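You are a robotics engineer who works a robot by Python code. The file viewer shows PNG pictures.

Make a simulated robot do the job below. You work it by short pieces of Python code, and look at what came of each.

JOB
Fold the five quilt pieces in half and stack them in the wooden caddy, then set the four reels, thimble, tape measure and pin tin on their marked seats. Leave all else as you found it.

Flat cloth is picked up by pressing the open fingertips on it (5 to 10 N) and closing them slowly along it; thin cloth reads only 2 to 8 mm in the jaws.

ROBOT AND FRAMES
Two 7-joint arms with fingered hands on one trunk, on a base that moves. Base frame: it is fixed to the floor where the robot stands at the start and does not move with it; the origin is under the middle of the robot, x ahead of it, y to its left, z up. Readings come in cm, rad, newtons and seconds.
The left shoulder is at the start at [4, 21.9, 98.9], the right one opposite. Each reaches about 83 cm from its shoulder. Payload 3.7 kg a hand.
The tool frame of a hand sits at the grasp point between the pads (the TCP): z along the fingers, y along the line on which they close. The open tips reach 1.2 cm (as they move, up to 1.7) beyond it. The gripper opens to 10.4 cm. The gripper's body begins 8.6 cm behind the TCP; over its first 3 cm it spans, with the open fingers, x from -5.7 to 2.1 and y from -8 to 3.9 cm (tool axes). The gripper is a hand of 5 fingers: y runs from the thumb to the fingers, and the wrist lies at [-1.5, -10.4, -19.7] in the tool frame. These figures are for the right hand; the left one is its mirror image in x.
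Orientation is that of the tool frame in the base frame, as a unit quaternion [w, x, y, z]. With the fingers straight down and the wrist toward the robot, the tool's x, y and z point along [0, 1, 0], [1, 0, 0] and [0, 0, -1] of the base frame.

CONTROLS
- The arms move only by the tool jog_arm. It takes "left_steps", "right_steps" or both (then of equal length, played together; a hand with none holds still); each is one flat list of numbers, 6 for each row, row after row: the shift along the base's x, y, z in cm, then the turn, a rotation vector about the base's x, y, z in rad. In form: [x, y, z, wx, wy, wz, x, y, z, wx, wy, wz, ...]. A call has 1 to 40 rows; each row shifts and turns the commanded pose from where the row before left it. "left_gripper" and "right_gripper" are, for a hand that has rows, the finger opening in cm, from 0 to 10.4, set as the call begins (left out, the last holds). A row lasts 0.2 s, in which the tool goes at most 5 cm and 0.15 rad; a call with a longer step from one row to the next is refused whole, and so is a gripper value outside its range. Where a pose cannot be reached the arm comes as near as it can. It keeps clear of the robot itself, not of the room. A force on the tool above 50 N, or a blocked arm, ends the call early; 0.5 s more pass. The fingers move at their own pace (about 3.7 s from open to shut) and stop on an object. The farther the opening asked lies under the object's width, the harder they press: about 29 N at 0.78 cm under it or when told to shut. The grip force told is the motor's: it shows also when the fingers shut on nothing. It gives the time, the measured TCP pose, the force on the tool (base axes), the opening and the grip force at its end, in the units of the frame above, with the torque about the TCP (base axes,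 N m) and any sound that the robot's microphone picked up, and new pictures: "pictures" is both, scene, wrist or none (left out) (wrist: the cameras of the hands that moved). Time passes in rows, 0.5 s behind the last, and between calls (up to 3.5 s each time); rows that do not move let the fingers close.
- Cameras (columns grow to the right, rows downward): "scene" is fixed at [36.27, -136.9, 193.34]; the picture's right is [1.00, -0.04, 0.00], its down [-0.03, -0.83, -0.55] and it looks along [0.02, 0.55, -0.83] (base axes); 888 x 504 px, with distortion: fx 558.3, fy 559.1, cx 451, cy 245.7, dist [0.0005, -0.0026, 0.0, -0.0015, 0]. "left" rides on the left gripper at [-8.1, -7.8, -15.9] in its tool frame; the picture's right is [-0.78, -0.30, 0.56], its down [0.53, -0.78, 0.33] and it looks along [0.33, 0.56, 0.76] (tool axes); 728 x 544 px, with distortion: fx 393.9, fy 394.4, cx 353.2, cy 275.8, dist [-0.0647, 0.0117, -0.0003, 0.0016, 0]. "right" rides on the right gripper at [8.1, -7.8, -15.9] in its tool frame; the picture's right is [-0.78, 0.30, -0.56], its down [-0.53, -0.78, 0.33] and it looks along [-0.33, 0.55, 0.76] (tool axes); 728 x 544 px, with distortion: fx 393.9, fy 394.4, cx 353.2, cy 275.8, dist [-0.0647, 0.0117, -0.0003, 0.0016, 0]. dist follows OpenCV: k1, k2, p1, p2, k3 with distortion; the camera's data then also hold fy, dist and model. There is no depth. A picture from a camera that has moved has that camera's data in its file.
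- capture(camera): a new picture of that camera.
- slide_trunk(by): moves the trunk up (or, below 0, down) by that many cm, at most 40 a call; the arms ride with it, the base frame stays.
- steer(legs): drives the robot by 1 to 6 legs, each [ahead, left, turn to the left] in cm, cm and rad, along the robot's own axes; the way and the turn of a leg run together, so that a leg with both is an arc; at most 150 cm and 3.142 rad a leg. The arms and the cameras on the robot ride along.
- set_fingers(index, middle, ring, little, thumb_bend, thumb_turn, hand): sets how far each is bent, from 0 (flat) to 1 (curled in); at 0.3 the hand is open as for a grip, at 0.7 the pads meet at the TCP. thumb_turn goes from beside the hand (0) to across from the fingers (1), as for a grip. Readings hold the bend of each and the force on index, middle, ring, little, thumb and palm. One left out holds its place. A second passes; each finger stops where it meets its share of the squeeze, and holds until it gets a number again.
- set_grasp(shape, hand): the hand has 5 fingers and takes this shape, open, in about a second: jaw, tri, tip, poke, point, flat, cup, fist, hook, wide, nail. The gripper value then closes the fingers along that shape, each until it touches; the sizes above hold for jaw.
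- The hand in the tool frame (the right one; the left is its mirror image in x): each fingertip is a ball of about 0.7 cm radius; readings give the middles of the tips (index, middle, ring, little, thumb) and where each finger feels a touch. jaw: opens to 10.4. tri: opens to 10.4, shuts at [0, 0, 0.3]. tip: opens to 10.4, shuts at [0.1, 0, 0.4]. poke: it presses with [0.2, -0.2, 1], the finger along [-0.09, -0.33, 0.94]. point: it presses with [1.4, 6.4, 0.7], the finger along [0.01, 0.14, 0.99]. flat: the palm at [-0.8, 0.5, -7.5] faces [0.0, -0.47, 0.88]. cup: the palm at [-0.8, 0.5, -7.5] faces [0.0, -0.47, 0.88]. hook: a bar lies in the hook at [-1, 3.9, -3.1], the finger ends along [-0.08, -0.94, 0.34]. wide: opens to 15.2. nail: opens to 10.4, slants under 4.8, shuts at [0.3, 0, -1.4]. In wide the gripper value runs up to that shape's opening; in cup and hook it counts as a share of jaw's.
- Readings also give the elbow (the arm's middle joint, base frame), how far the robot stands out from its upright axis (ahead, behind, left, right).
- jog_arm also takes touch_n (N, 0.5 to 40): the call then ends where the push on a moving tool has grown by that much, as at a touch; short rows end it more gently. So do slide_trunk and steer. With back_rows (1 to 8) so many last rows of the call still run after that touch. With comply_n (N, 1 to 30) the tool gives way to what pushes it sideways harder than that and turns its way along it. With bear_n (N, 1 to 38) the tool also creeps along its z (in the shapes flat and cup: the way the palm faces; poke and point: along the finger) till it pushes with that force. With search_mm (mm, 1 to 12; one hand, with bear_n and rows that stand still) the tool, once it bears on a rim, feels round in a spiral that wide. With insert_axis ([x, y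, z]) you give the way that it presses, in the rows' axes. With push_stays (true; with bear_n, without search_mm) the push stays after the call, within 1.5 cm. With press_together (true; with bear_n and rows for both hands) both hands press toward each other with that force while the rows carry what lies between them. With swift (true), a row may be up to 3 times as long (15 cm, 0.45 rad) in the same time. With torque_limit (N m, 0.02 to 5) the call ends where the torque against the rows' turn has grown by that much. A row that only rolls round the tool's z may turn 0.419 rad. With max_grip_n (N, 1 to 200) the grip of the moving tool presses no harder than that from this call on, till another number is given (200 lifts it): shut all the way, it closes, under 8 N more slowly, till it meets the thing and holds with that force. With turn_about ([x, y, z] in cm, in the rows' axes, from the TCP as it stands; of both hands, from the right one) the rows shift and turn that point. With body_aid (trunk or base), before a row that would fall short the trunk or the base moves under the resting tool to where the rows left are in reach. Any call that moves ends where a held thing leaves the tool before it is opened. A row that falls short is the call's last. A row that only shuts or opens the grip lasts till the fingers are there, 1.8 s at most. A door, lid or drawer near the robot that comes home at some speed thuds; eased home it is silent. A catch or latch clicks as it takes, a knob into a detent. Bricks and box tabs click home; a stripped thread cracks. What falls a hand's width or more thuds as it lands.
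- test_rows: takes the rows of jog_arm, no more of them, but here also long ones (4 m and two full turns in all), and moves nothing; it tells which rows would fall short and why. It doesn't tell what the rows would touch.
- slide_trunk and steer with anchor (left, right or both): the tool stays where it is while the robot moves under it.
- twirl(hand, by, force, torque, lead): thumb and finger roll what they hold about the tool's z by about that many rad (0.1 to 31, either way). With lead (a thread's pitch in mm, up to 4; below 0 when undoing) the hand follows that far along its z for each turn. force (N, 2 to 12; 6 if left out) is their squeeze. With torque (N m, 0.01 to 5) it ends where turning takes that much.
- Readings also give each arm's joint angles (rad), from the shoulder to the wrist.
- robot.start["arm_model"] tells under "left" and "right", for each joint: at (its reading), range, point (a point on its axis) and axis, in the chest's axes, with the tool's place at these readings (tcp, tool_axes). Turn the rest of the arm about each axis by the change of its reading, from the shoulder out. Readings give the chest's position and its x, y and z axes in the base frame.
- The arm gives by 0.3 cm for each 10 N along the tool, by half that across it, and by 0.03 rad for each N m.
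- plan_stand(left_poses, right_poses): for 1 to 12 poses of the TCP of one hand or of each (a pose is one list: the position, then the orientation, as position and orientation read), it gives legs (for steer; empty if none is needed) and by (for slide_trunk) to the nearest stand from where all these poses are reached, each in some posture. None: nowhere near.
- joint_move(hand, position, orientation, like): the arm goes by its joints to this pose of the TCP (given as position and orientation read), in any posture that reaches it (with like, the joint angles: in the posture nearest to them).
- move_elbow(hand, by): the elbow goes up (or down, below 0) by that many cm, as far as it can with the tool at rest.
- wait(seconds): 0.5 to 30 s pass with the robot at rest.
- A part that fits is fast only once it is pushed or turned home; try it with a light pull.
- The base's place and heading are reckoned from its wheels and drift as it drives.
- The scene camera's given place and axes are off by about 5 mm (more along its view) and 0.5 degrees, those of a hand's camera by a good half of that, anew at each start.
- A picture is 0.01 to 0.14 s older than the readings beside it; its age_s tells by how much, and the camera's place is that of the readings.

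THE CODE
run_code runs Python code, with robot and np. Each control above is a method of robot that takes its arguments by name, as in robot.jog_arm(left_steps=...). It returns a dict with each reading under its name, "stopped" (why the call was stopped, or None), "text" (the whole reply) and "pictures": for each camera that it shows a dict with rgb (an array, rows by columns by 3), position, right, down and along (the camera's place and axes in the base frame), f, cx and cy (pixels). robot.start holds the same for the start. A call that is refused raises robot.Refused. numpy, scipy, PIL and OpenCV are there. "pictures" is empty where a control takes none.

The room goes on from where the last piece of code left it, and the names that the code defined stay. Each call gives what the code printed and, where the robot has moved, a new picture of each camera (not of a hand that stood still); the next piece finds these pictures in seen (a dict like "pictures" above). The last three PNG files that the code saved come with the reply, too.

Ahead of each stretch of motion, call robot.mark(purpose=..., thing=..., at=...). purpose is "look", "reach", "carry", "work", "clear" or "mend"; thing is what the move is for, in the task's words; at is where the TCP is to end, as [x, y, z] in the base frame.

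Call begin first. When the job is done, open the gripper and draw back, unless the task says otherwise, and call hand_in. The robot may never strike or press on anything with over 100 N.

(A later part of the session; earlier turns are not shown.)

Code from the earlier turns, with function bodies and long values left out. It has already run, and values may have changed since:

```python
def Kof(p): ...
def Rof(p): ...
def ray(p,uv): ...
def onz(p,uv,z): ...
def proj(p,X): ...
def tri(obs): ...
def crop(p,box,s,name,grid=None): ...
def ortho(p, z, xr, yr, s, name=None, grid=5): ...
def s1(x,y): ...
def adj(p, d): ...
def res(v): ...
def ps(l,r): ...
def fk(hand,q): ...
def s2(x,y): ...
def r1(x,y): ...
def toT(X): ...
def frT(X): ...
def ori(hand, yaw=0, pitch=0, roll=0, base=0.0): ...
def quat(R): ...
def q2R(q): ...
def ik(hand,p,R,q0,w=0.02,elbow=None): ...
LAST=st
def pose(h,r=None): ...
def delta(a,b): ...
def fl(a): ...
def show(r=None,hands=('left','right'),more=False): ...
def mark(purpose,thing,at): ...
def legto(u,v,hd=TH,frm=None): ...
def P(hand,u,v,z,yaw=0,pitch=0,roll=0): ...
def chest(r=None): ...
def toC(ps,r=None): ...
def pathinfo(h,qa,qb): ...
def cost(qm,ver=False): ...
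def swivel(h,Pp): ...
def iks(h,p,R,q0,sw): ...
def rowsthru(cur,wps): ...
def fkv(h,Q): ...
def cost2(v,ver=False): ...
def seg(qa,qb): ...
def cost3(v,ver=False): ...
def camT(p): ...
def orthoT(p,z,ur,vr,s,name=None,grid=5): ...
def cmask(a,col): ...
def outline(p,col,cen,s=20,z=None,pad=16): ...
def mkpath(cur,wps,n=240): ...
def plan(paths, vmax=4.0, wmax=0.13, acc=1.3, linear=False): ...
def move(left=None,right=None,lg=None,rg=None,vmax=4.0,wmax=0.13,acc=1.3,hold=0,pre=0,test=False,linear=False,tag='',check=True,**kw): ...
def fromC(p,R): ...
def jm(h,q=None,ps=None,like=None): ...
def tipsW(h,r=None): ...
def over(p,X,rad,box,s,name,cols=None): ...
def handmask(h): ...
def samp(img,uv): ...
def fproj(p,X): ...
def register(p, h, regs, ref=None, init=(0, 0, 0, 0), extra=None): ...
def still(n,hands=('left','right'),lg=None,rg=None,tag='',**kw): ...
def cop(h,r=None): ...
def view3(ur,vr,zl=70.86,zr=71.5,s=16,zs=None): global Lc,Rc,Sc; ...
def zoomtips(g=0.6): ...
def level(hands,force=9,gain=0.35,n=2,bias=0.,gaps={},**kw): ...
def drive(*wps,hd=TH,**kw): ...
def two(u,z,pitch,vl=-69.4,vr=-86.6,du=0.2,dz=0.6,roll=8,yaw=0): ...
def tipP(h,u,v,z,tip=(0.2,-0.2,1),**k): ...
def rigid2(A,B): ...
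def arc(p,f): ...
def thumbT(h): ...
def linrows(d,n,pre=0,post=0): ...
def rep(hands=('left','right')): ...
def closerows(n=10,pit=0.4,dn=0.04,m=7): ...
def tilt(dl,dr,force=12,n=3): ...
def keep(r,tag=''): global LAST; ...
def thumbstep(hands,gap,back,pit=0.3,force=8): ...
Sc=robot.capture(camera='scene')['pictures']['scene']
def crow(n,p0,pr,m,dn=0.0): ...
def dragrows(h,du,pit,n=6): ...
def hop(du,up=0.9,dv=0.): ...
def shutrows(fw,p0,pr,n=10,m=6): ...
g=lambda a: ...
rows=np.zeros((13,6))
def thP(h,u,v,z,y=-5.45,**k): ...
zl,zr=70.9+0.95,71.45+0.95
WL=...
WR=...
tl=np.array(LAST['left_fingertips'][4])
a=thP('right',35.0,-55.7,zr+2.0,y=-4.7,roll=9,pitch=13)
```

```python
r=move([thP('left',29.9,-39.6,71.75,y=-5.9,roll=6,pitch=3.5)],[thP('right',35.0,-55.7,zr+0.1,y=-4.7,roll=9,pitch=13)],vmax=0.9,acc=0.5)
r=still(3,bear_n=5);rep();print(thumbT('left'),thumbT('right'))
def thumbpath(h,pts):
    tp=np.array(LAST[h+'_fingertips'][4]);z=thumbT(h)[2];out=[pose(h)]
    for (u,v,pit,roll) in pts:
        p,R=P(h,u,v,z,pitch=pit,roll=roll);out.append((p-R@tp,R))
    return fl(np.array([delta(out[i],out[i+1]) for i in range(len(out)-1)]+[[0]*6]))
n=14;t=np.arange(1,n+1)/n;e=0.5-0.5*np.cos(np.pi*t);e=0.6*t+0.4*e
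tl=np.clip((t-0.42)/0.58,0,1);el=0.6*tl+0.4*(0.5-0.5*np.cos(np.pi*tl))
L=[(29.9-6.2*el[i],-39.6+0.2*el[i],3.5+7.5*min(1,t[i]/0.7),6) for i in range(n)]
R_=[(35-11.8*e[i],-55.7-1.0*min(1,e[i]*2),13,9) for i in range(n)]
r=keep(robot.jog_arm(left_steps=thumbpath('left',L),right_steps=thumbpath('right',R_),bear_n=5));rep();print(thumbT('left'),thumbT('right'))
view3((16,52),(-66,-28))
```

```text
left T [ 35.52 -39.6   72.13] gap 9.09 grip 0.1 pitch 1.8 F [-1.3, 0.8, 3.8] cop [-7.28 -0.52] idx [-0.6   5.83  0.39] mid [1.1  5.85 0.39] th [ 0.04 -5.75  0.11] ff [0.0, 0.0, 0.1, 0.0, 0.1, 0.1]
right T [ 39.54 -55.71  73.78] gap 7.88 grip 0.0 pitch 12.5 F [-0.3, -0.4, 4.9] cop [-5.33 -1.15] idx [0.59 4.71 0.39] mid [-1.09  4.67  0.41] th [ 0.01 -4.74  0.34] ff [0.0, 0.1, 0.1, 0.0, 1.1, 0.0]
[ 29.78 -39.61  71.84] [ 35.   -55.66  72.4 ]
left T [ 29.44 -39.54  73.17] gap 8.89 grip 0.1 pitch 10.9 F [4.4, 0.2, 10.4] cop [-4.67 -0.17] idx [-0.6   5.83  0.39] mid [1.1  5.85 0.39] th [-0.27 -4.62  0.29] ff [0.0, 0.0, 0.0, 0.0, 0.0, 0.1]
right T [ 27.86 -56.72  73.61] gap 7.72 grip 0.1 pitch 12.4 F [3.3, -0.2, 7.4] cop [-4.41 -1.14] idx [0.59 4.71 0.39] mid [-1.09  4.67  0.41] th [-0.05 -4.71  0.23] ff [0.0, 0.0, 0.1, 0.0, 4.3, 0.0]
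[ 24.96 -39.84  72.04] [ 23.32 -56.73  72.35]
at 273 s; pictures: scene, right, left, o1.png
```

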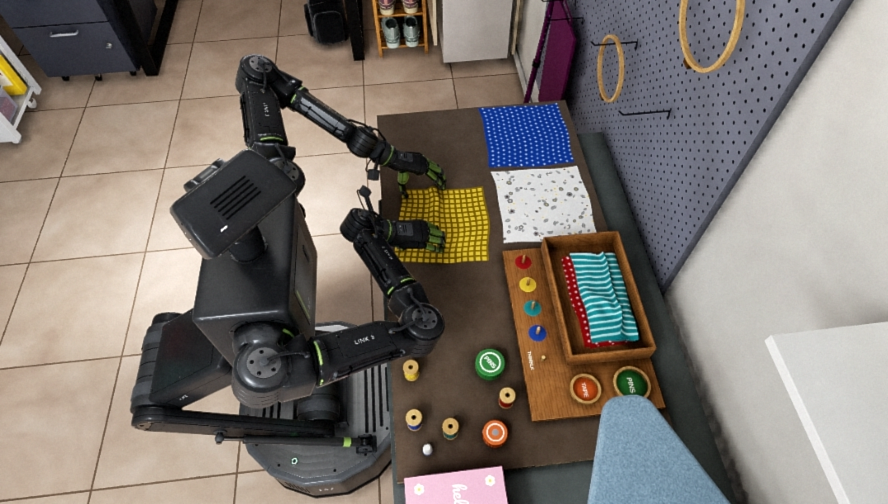

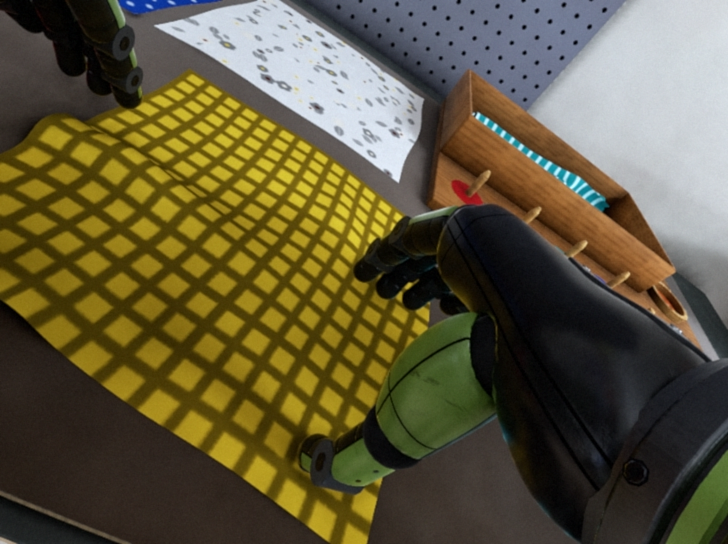

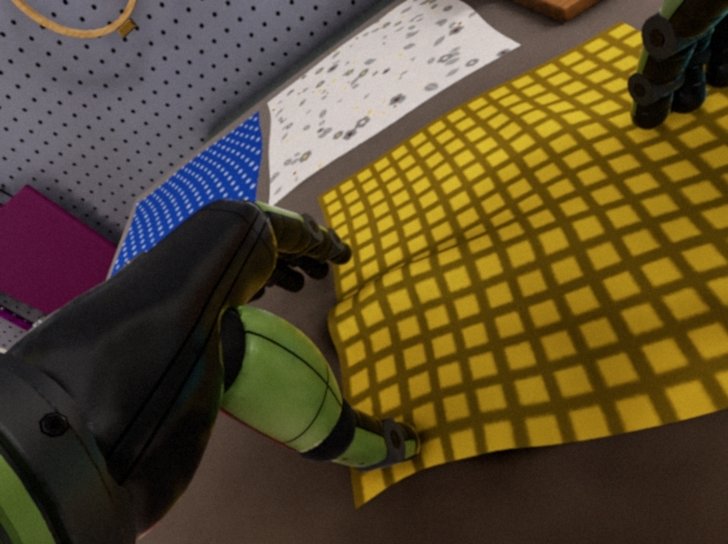

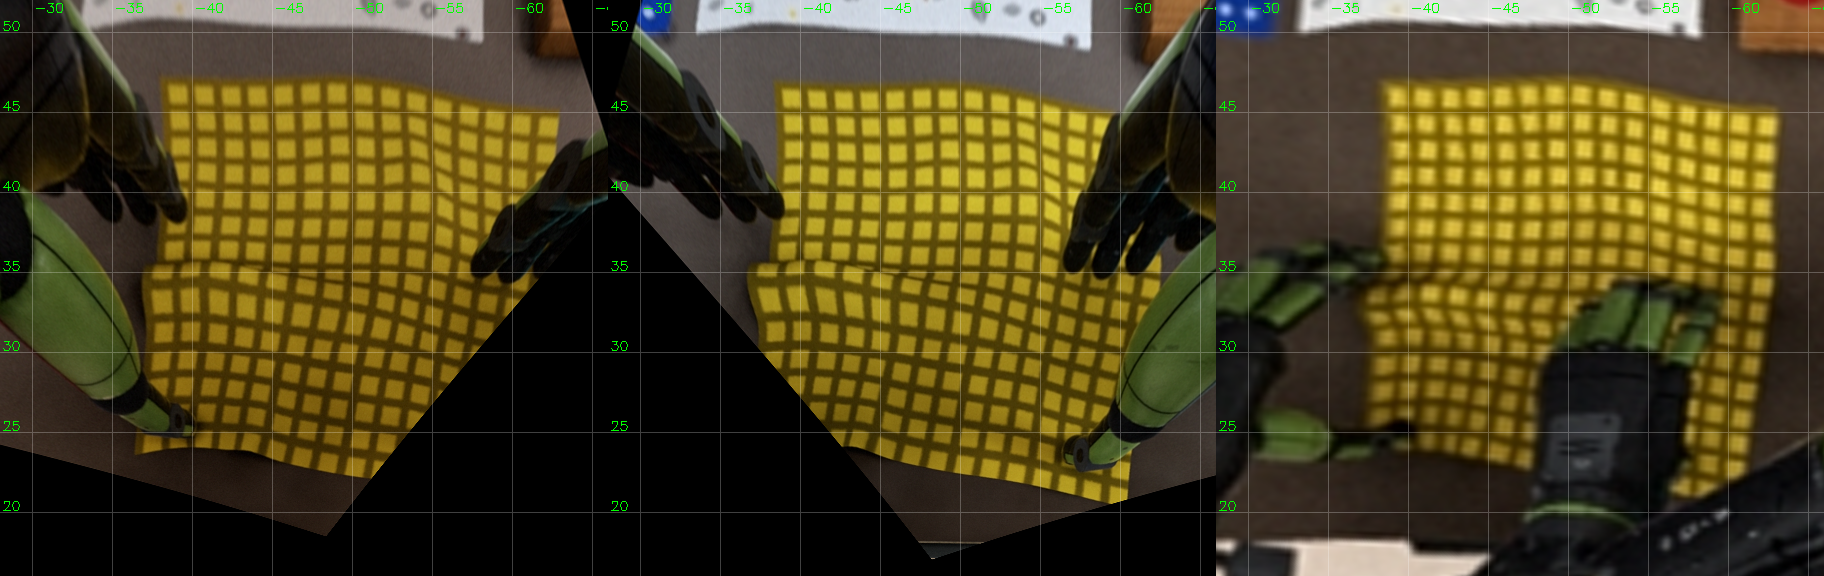

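```python
rl=np.zeros((8,6));rl[:5,:3]=frT([-2.3/5,0.06,0])
r=keep(robot.jog_arm(left_steps=fl(rl),bear_n=4));rep(['left']);print(thumbT('left'))
view3((16,52),(-66,-28))
```

```text
left T [ 26.97 -39.17  73.17] gap 8.93 grip 0.1 pitch 10.9 F [1.6, -0.5, 4.0] cop [-5.03 -0.49] idx [-0.6   5.83  0.39] mid [1.1  5.85 0.39] th [-0.03 -5.15  0.23] ff [0.0, 0.0, 0.0, 0.0, 0.0, 0.0]
[ 21.96 -39.23  71.96]
at 278 s; pictures: scene, left, o1.png
```

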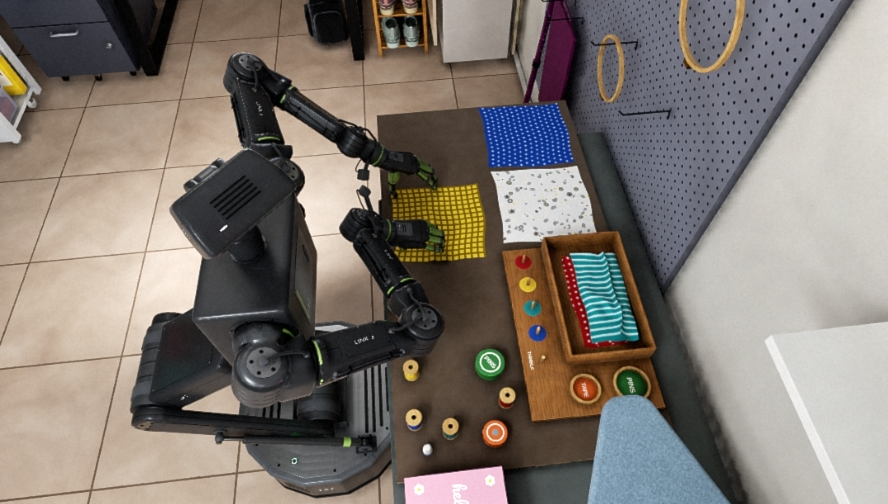

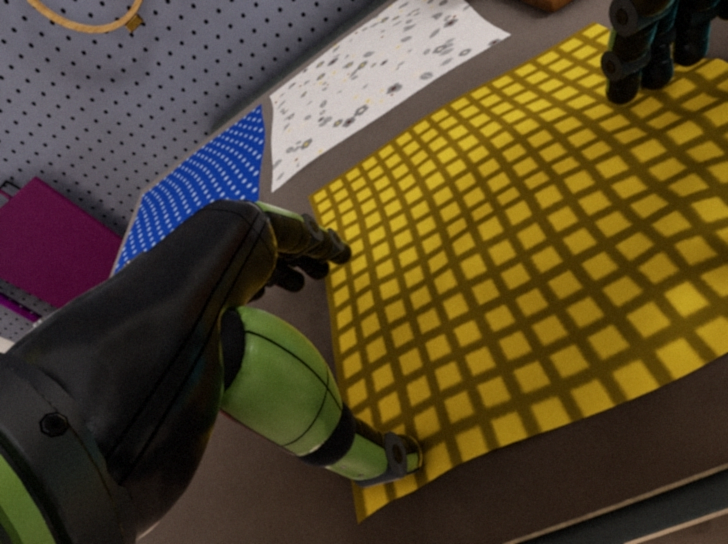

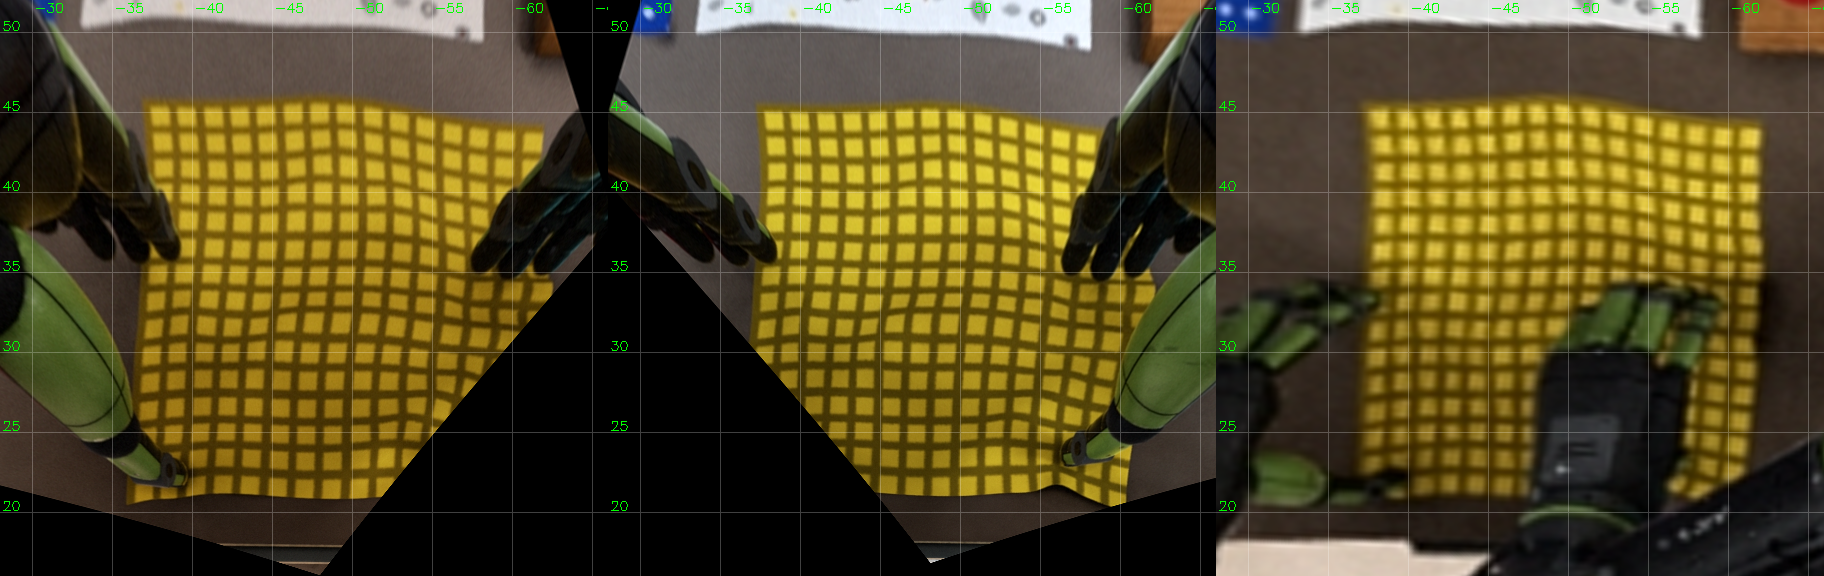

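```python
rows=np.zeros((2,6));rows[0,2]=0.7;rows[1,2]=0.7
r=keep(robot.jog_arm(left_steps=fl(rows),right_steps=fl(rows)))
mark('reach','yellow quilt piece',frT([33,-49.2,75]))
r=move([P('left',33.4,-40.2,74.8,roll=6,pitch=1.0)],[P('right',32.55,-58.2,75.3,roll=6,pitch=1.0)],lg=3.0,rg=3.0,vmax=0.8,acc=0.4,hold=1,max_grip_n=12);rep()
view3((16,52),(-68,-30))
```

```text
left T [ 33.55 -40.18  74.81] gap 2.92 grip 0.1 pitch 1.2 F [0.2, 0.3, 0.1] cop - idx [-0.58  2.11  0.42] mid [1.   2.18 0.4 ] th [-0.03 -2.31  0.36] ff [0.0, 0.0, 0.1, 0.1, 0.0, 0.0]
right T [ 32.69 -58.2   75.27] gap 2.73 grip 0.1 pitch 1.1 F [0.5, 0.6, -0.6] cop - idx [0.55 2.27 0.37] mid [-1.07  2.26  0.38] th [ 0.   -2.26  0.33] ff [0.0, 0.0, 0.0, 0.0, 0.1, 0.0]
at 284 s; pictures: scene, right, left, o1.png
```

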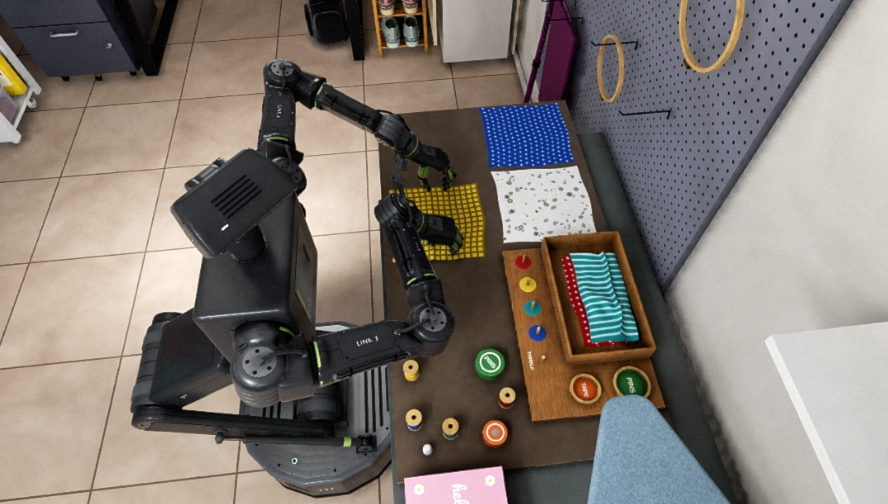

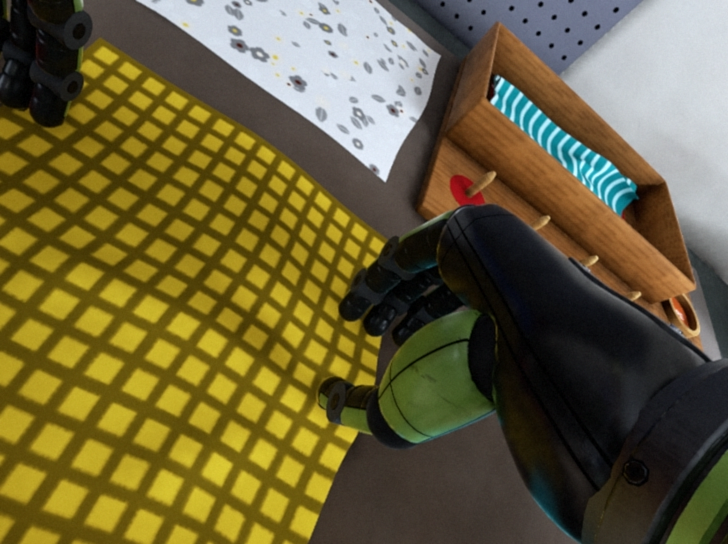

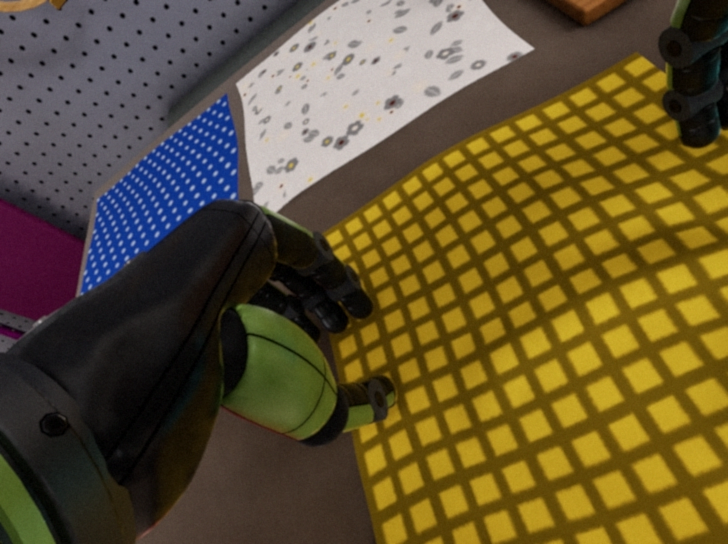

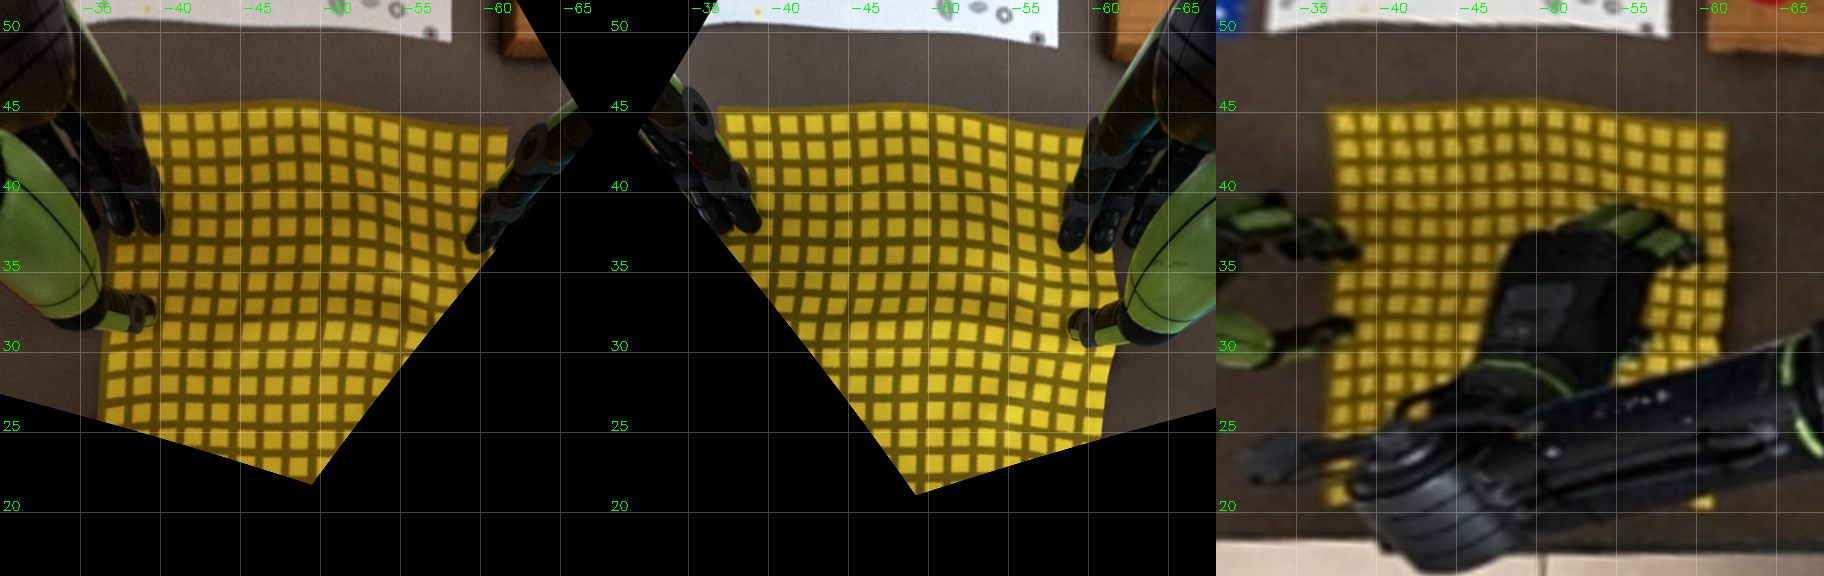

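```python
mark('reach','yellow quilt piece',frT([32.6,-49.2,72.5]))
r=move([P('left',33.2,-40.2,72.6,roll=6,pitch=0.8)],[P('right',32.0,-58.0,73.05,roll=6,pitch=1.0)],vmax=1.0,acc=0.5)
r=still(4,bear_n=9);rep()
view3((16,52),(-68,-30));zoomtips()
```

```text
left T [ 33.18 -40.29  72.31] gap 2.96 grip 0.0 pitch 0.8 F [-0.6, 0.6, 9.8] cop [-2.39 -0.11] idx [-0.58  2.11  0.42] mid [1.   2.18 0.4 ] th [-0.03 -2.31  0.36] ff [0.0, 0.0, 0.0, 0.1, 0.0, 0.2]
right T [ 31.9  -57.85  72.78] gap 2.92 grip 0.1 pitch 1.0 F [0.0, -0.6, 8.9] cop [-3.32 -0.69] idx [0.55 2.27 0.37] mid [-1.19  2.21  0.31] th [ 0.   -2.16  0.35] ff [0.0, 0.0, 0.1, 0.0, 0.1, 0.0]
at 286 s; pictures: scene, right, left, o1.png, t.png
```

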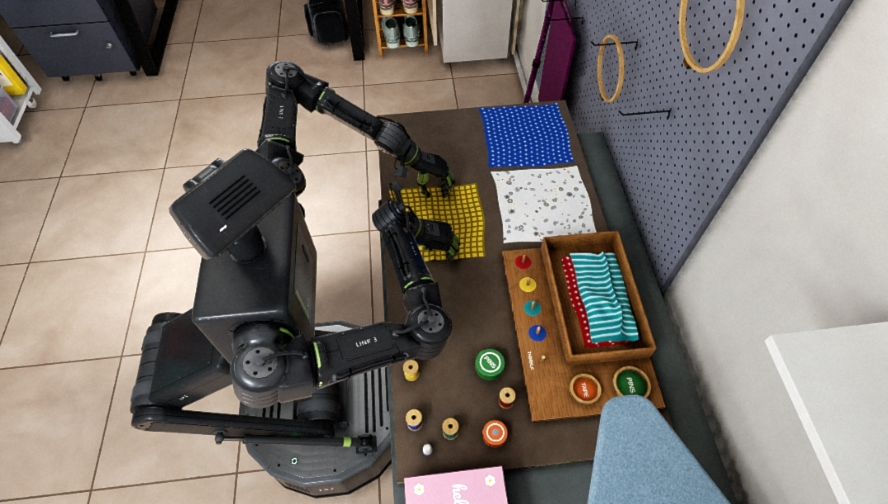

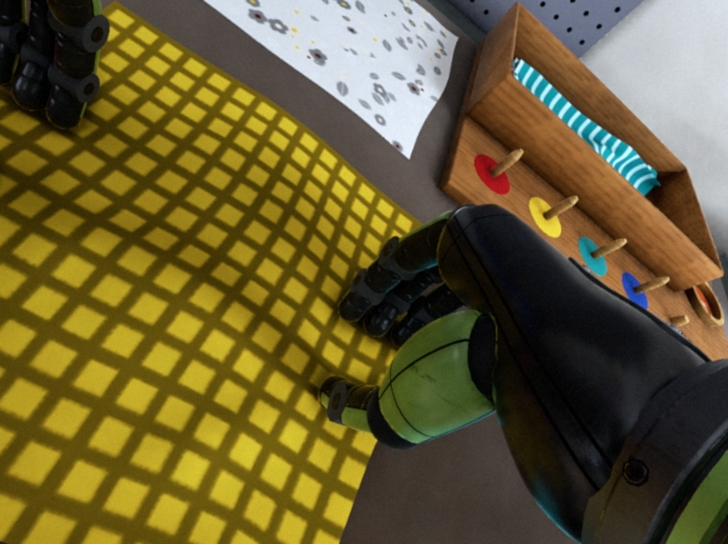

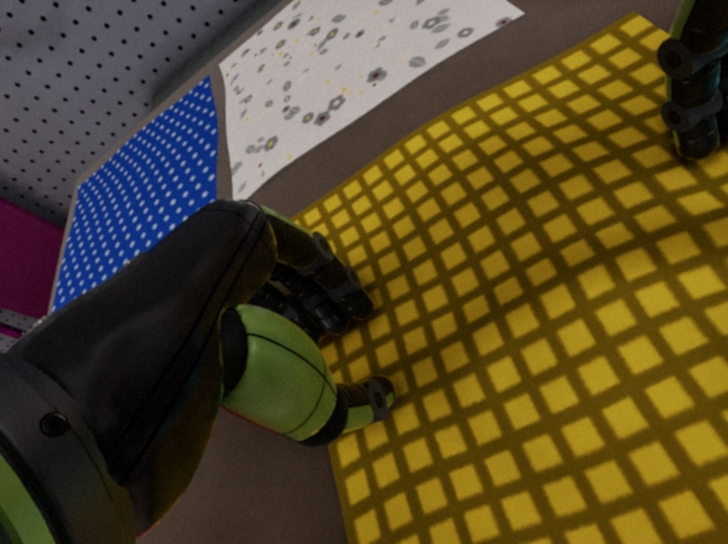

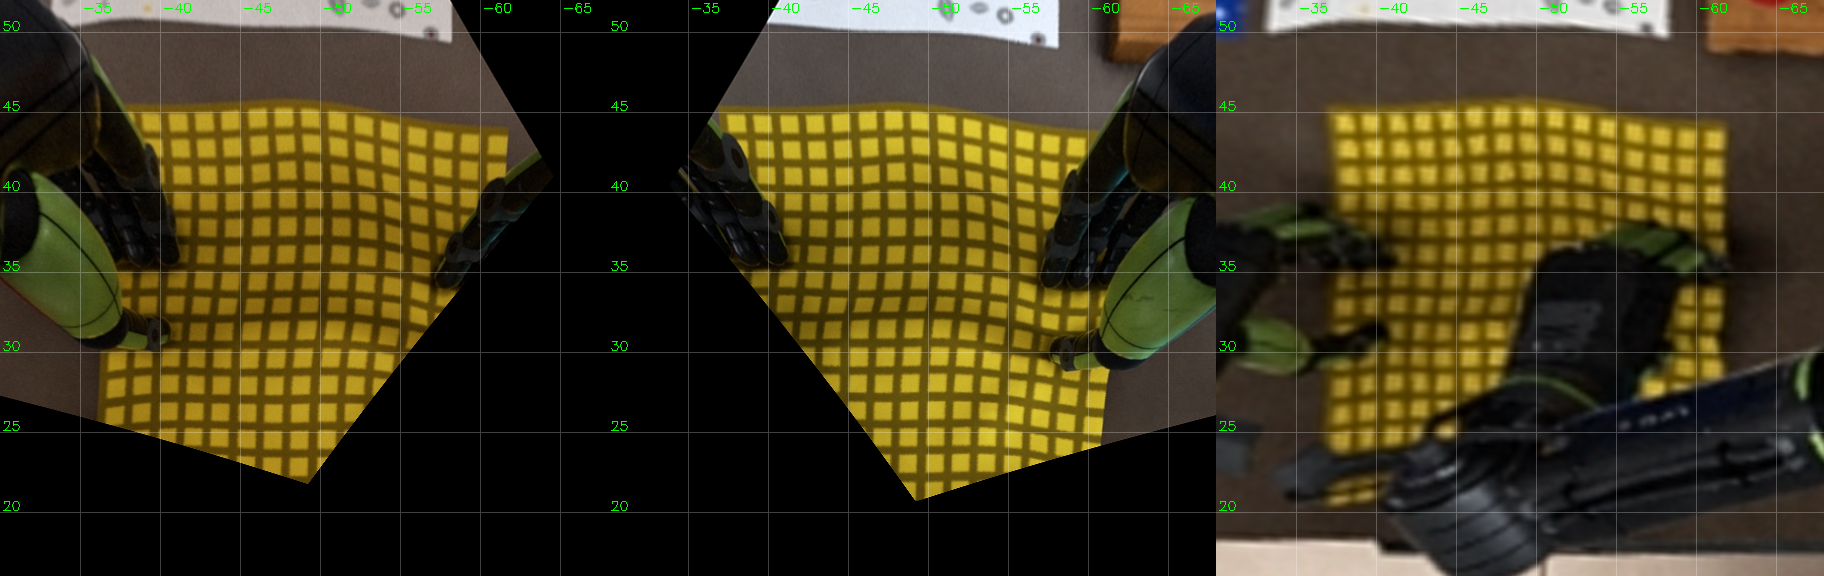

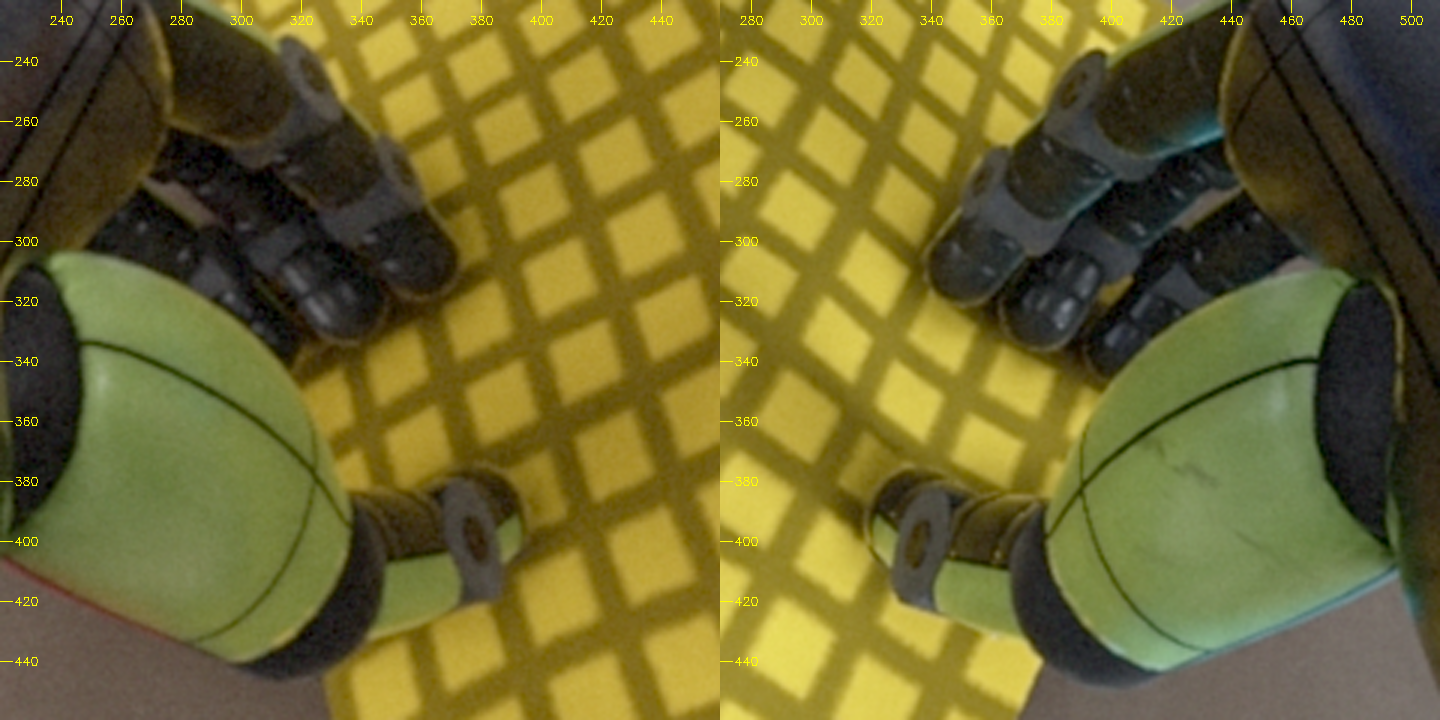

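```python
r=tilt(-0.9,-1.1,force=10,n=3)
```

```text
left T [ 33.4  -40.32  72.19] gap 2.54 grip 2.6 pitch 0.4 F [2.8, -0.2, 7.9] cop [1.66 0.8 ] idx [-0.64  1.62  0.26] mid [1.05 2.   0.19] th [-0.07 -1.52  0.16] ff [0.0, 0.9, 0.0, 0.1, 0.0, 0.0]
right T [ 31.98 -57.91  72.7 ] gap 3.04 grip 0.0 pitch 0.3 F [1.6, 1.6, 8.9] cop [ 0.56 -1.72] idx [0.55 2.27 0.37] mid [-1.15  2.15  0.32] th [ 0.08 -2.29  0.31] ff [0.0, 0.5, 0.1, 0.0, 0.0, 0.0]
at 288 s; pictures: scene, left
```

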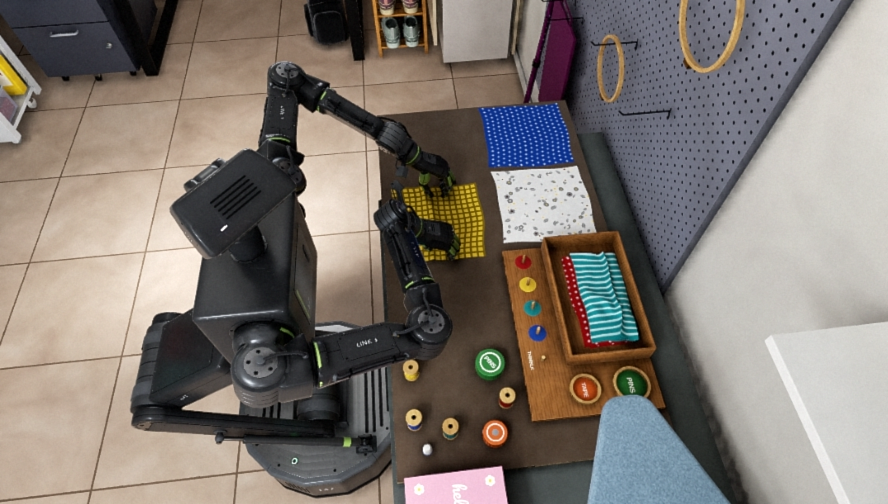

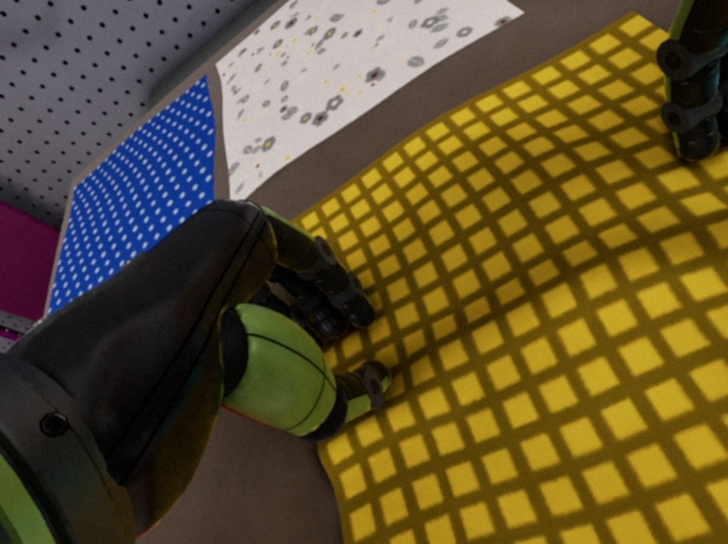

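```python
view3((16,52),(-68,-30));zoomtips();print(thumbT('left'),toT(tipsW('left')[1]),thumbT('right'),toT(tipsW('right')[1]))
```

```text
[ 31.88 -40.39  72.03] [ 35.41 -39.31  71.91] [ 29.69 -57.8   72.39] [ 34.13 -59.02  72.27]
at 288 s; pictures: o1.png, t.png
```

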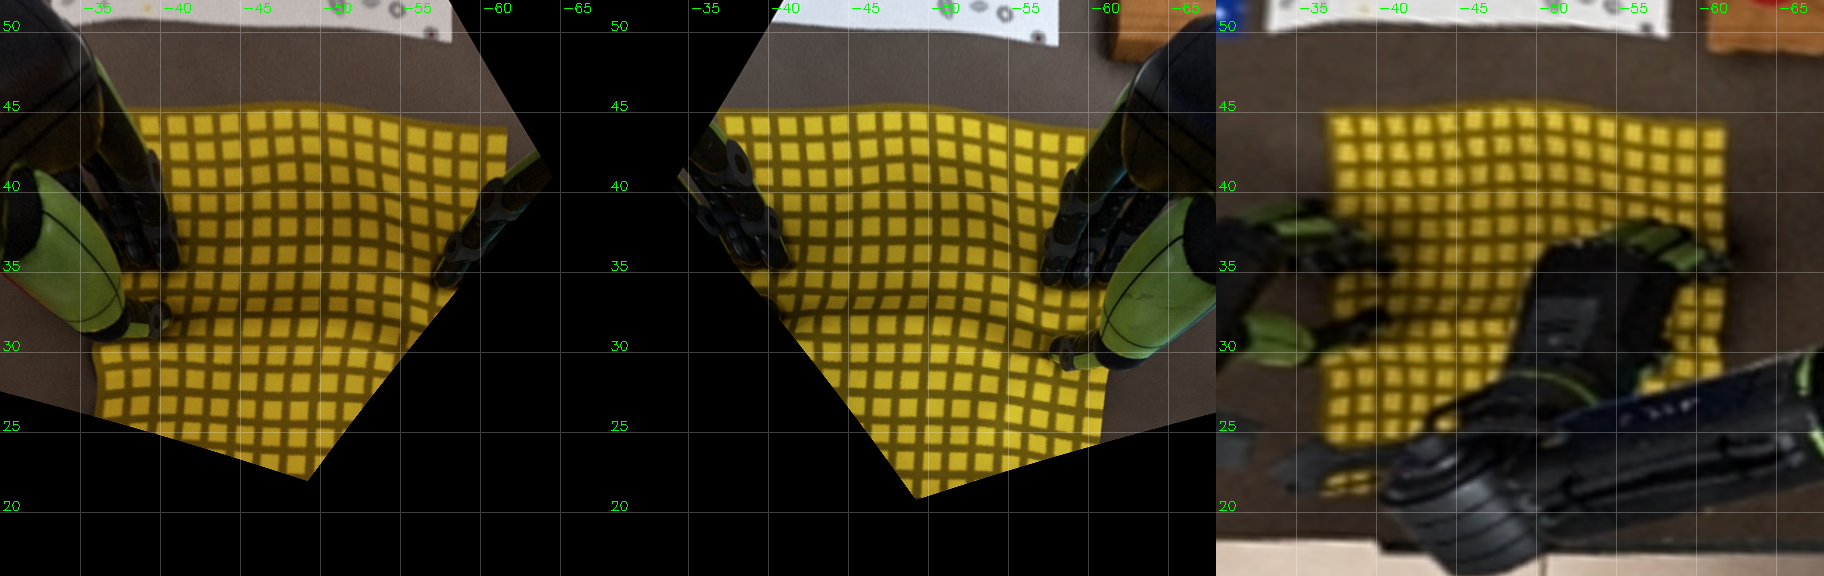

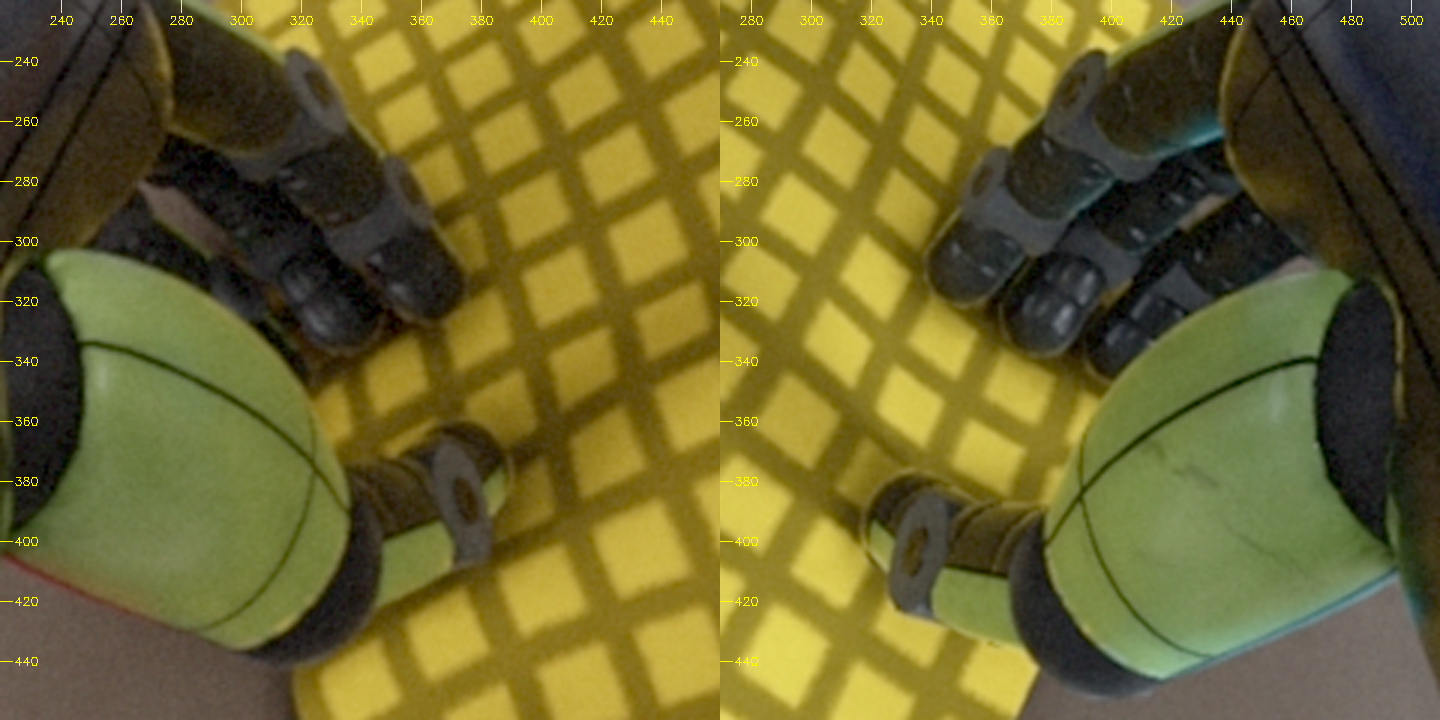

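```python
rl=np.zeros((5,6));rl[0,2]=0.5;rl[0,:2]=frT([-0.15,0,0])[:2];rl[2,3:]=frT([0,-np.radians(0.55),0]);rl[3,2]=-0.25
rr=np.zeros((5,6));rr[2,3:]=frT([0,-np.radians(0.4),0])
r=keep(robot.jog_arm(left_steps=fl(rl),right_steps=fl(rr),left_gripper=3.3))
r=still(3,bear_n=9);rep()
view3((16,52),(-68,-30));zoomtips();print(thumbT('left'),toT(tipsW('left')[1]),thumbT('right'),toT(tipsW('right')[1]))
```

```text
left T [ 33.   -40.34  72.32] gap 3.24 grip 0.2 pitch 0.6 F [-1.4, 0.2, 10.2] cop [-1.3   0.17] idx [-0.59  2.29  0.41] mid [1.07 2.3  0.41] th [ 0.03 -2.38  0.32] ff [0.0, 0.5, 0.0, 0.0, 0.0, 0.1]
right T [ 31.89 -57.87  72.8 ] gap 2.73 grip 0.2 pitch 0.5 F [0.3, 1.6, 8.6] cop [ 0.15 -2.22] idx [0.55 2.27 0.37] mid [-1.08  2.21  0.45] th [ 0.   -2.17  0.35] ff [0.1, 0.2, 0.0, 0.0, 0.0, 0.0]
[ 30.63 -40.34  71.97] [ 35.31 -39.32  71.82] [ 29.72 -57.84  72.43] [ 34.11 -58.9   72.26]
at 291 s; pictures: scene, left, o1.png, t.png
```

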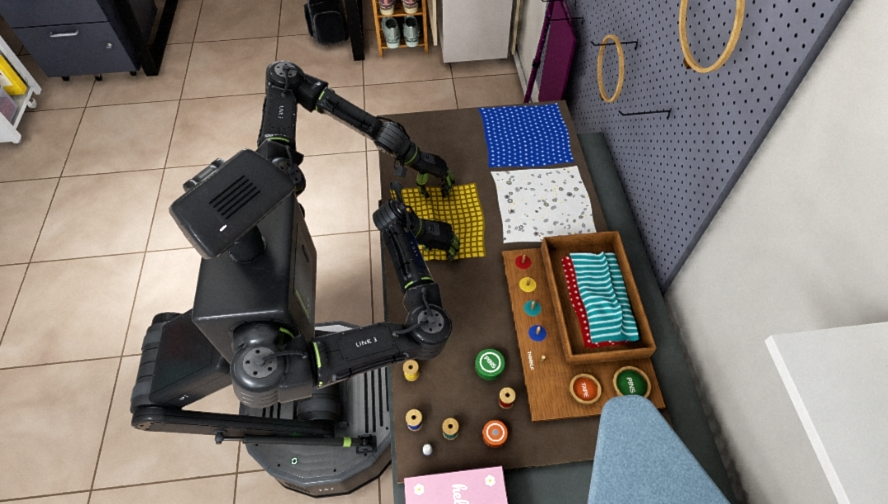

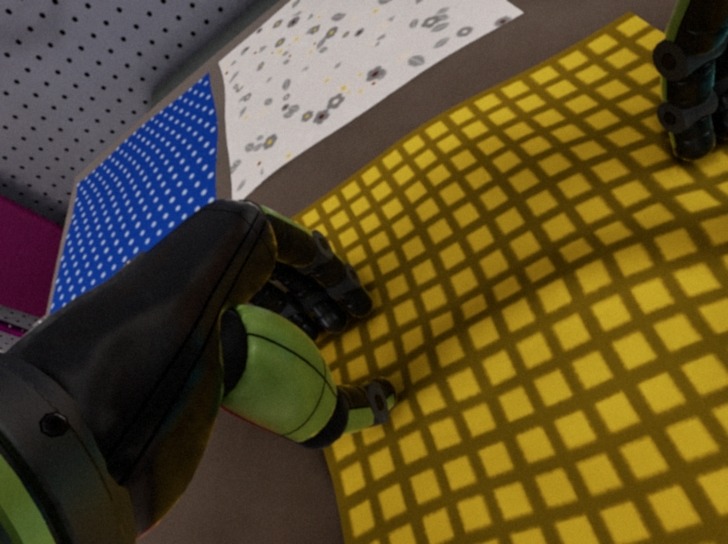

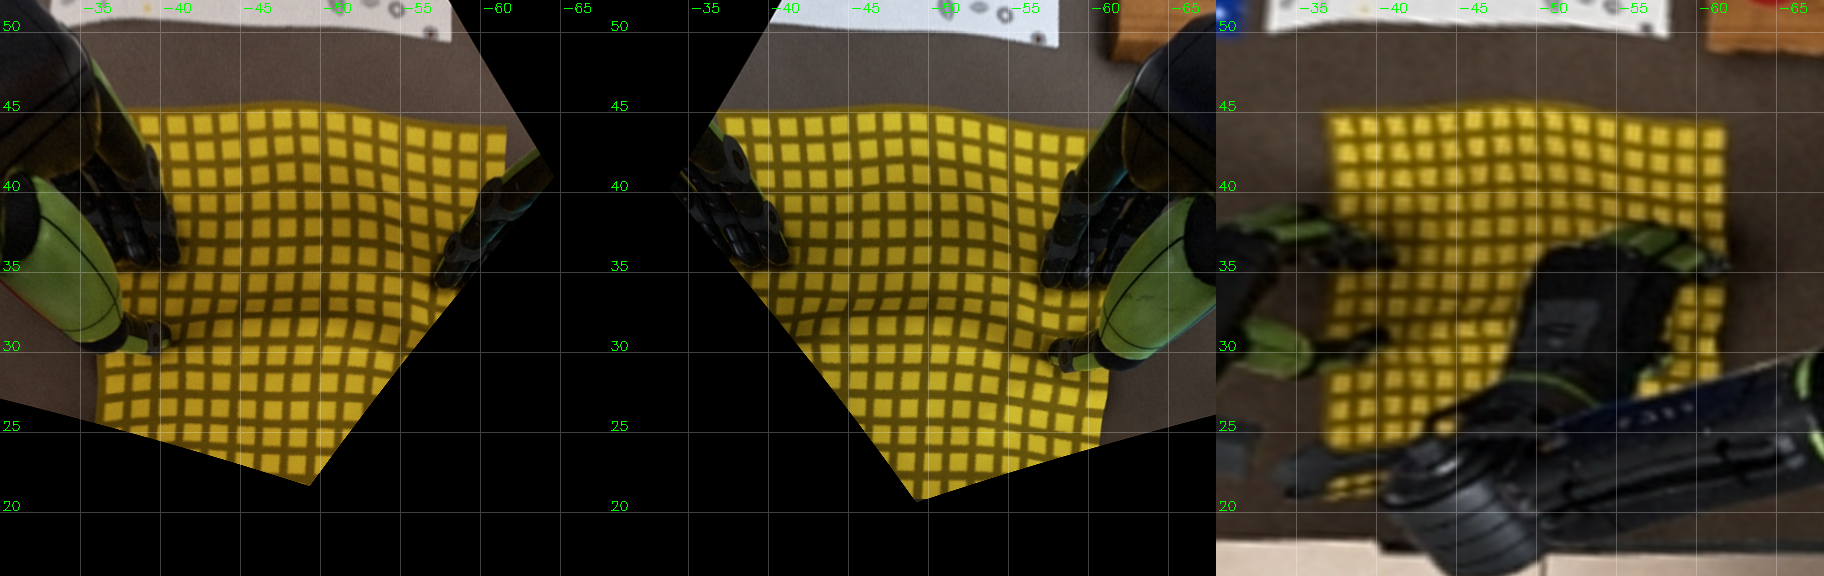

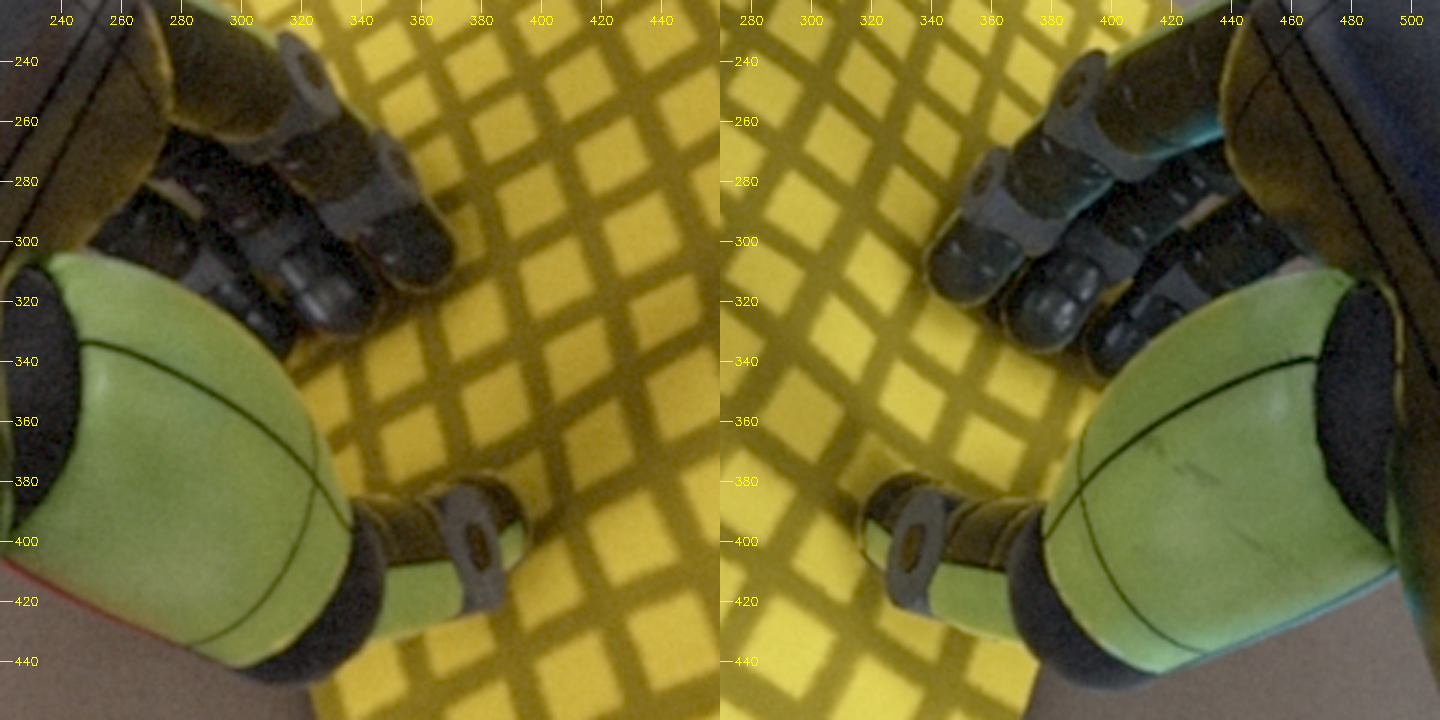

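```python
mark('work','yellow quilt piece',frT([32.6,-49.2,72.5]))
r=keep(robot.set_fingers(thumb_bend=0.72,hand='left'));rep(['left'])
r=keep(robot.set_fingers(thumb_bend=0.72,hand='right'));rep()
view3((16,52),(-68,-30));zoomtips();print(thumbT('left'),toT(tipsW('left')[1]),thumbT('right'),toT(tipsW('right')[1]))
```

```text
left T [ 33.   -40.32  72.32] gap 1.64 grip 0.4 pitch 0.8 F [-1.3, -0.6, 7.3] cop [1.65 0.8 ] idx [-0.59  2.29  0.41] mid [1.07 2.3  0.41] th [-0.18 -0.87  0.27] ff [0.1, 1.4, 0.0, 0.1, 0.0, 0.1]
left T [ 33.01 -40.32  72.3 ] gap 1.33 grip 0.8 pitch 1.0 F [-1.3, -0.5, 7.4] cop [1.61 0.64] idx [-0.59  2.29  0.41] mid [1.07 2.3  0.41] th [-0.21 -0.53  0.13] ff [0.1, 1.4, 0.0, 0.0, 0.0, 0.1]
right T [ 31.88 -57.87  72.76] gap 1.33 grip 0.4 pitch 0.7 F [-0.5, 0.7, 9.6] cop [ 1.46 -2.28] idx [0.55 2.27 0.37] mid [-1.08  2.21  0.45] th [-0.03 -0.51  0.19] ff [0.0, 0.9, 0.0, 0.0, 0.0, 0.0]
[ 32.48 -40.54  72.18] [ 35.31 -39.3   71.82] [ 31.37 -57.88  72.56] [ 34.1  -58.9   72.23]
at 293 s; pictures: scene, right, left, o1.png, t.png
```

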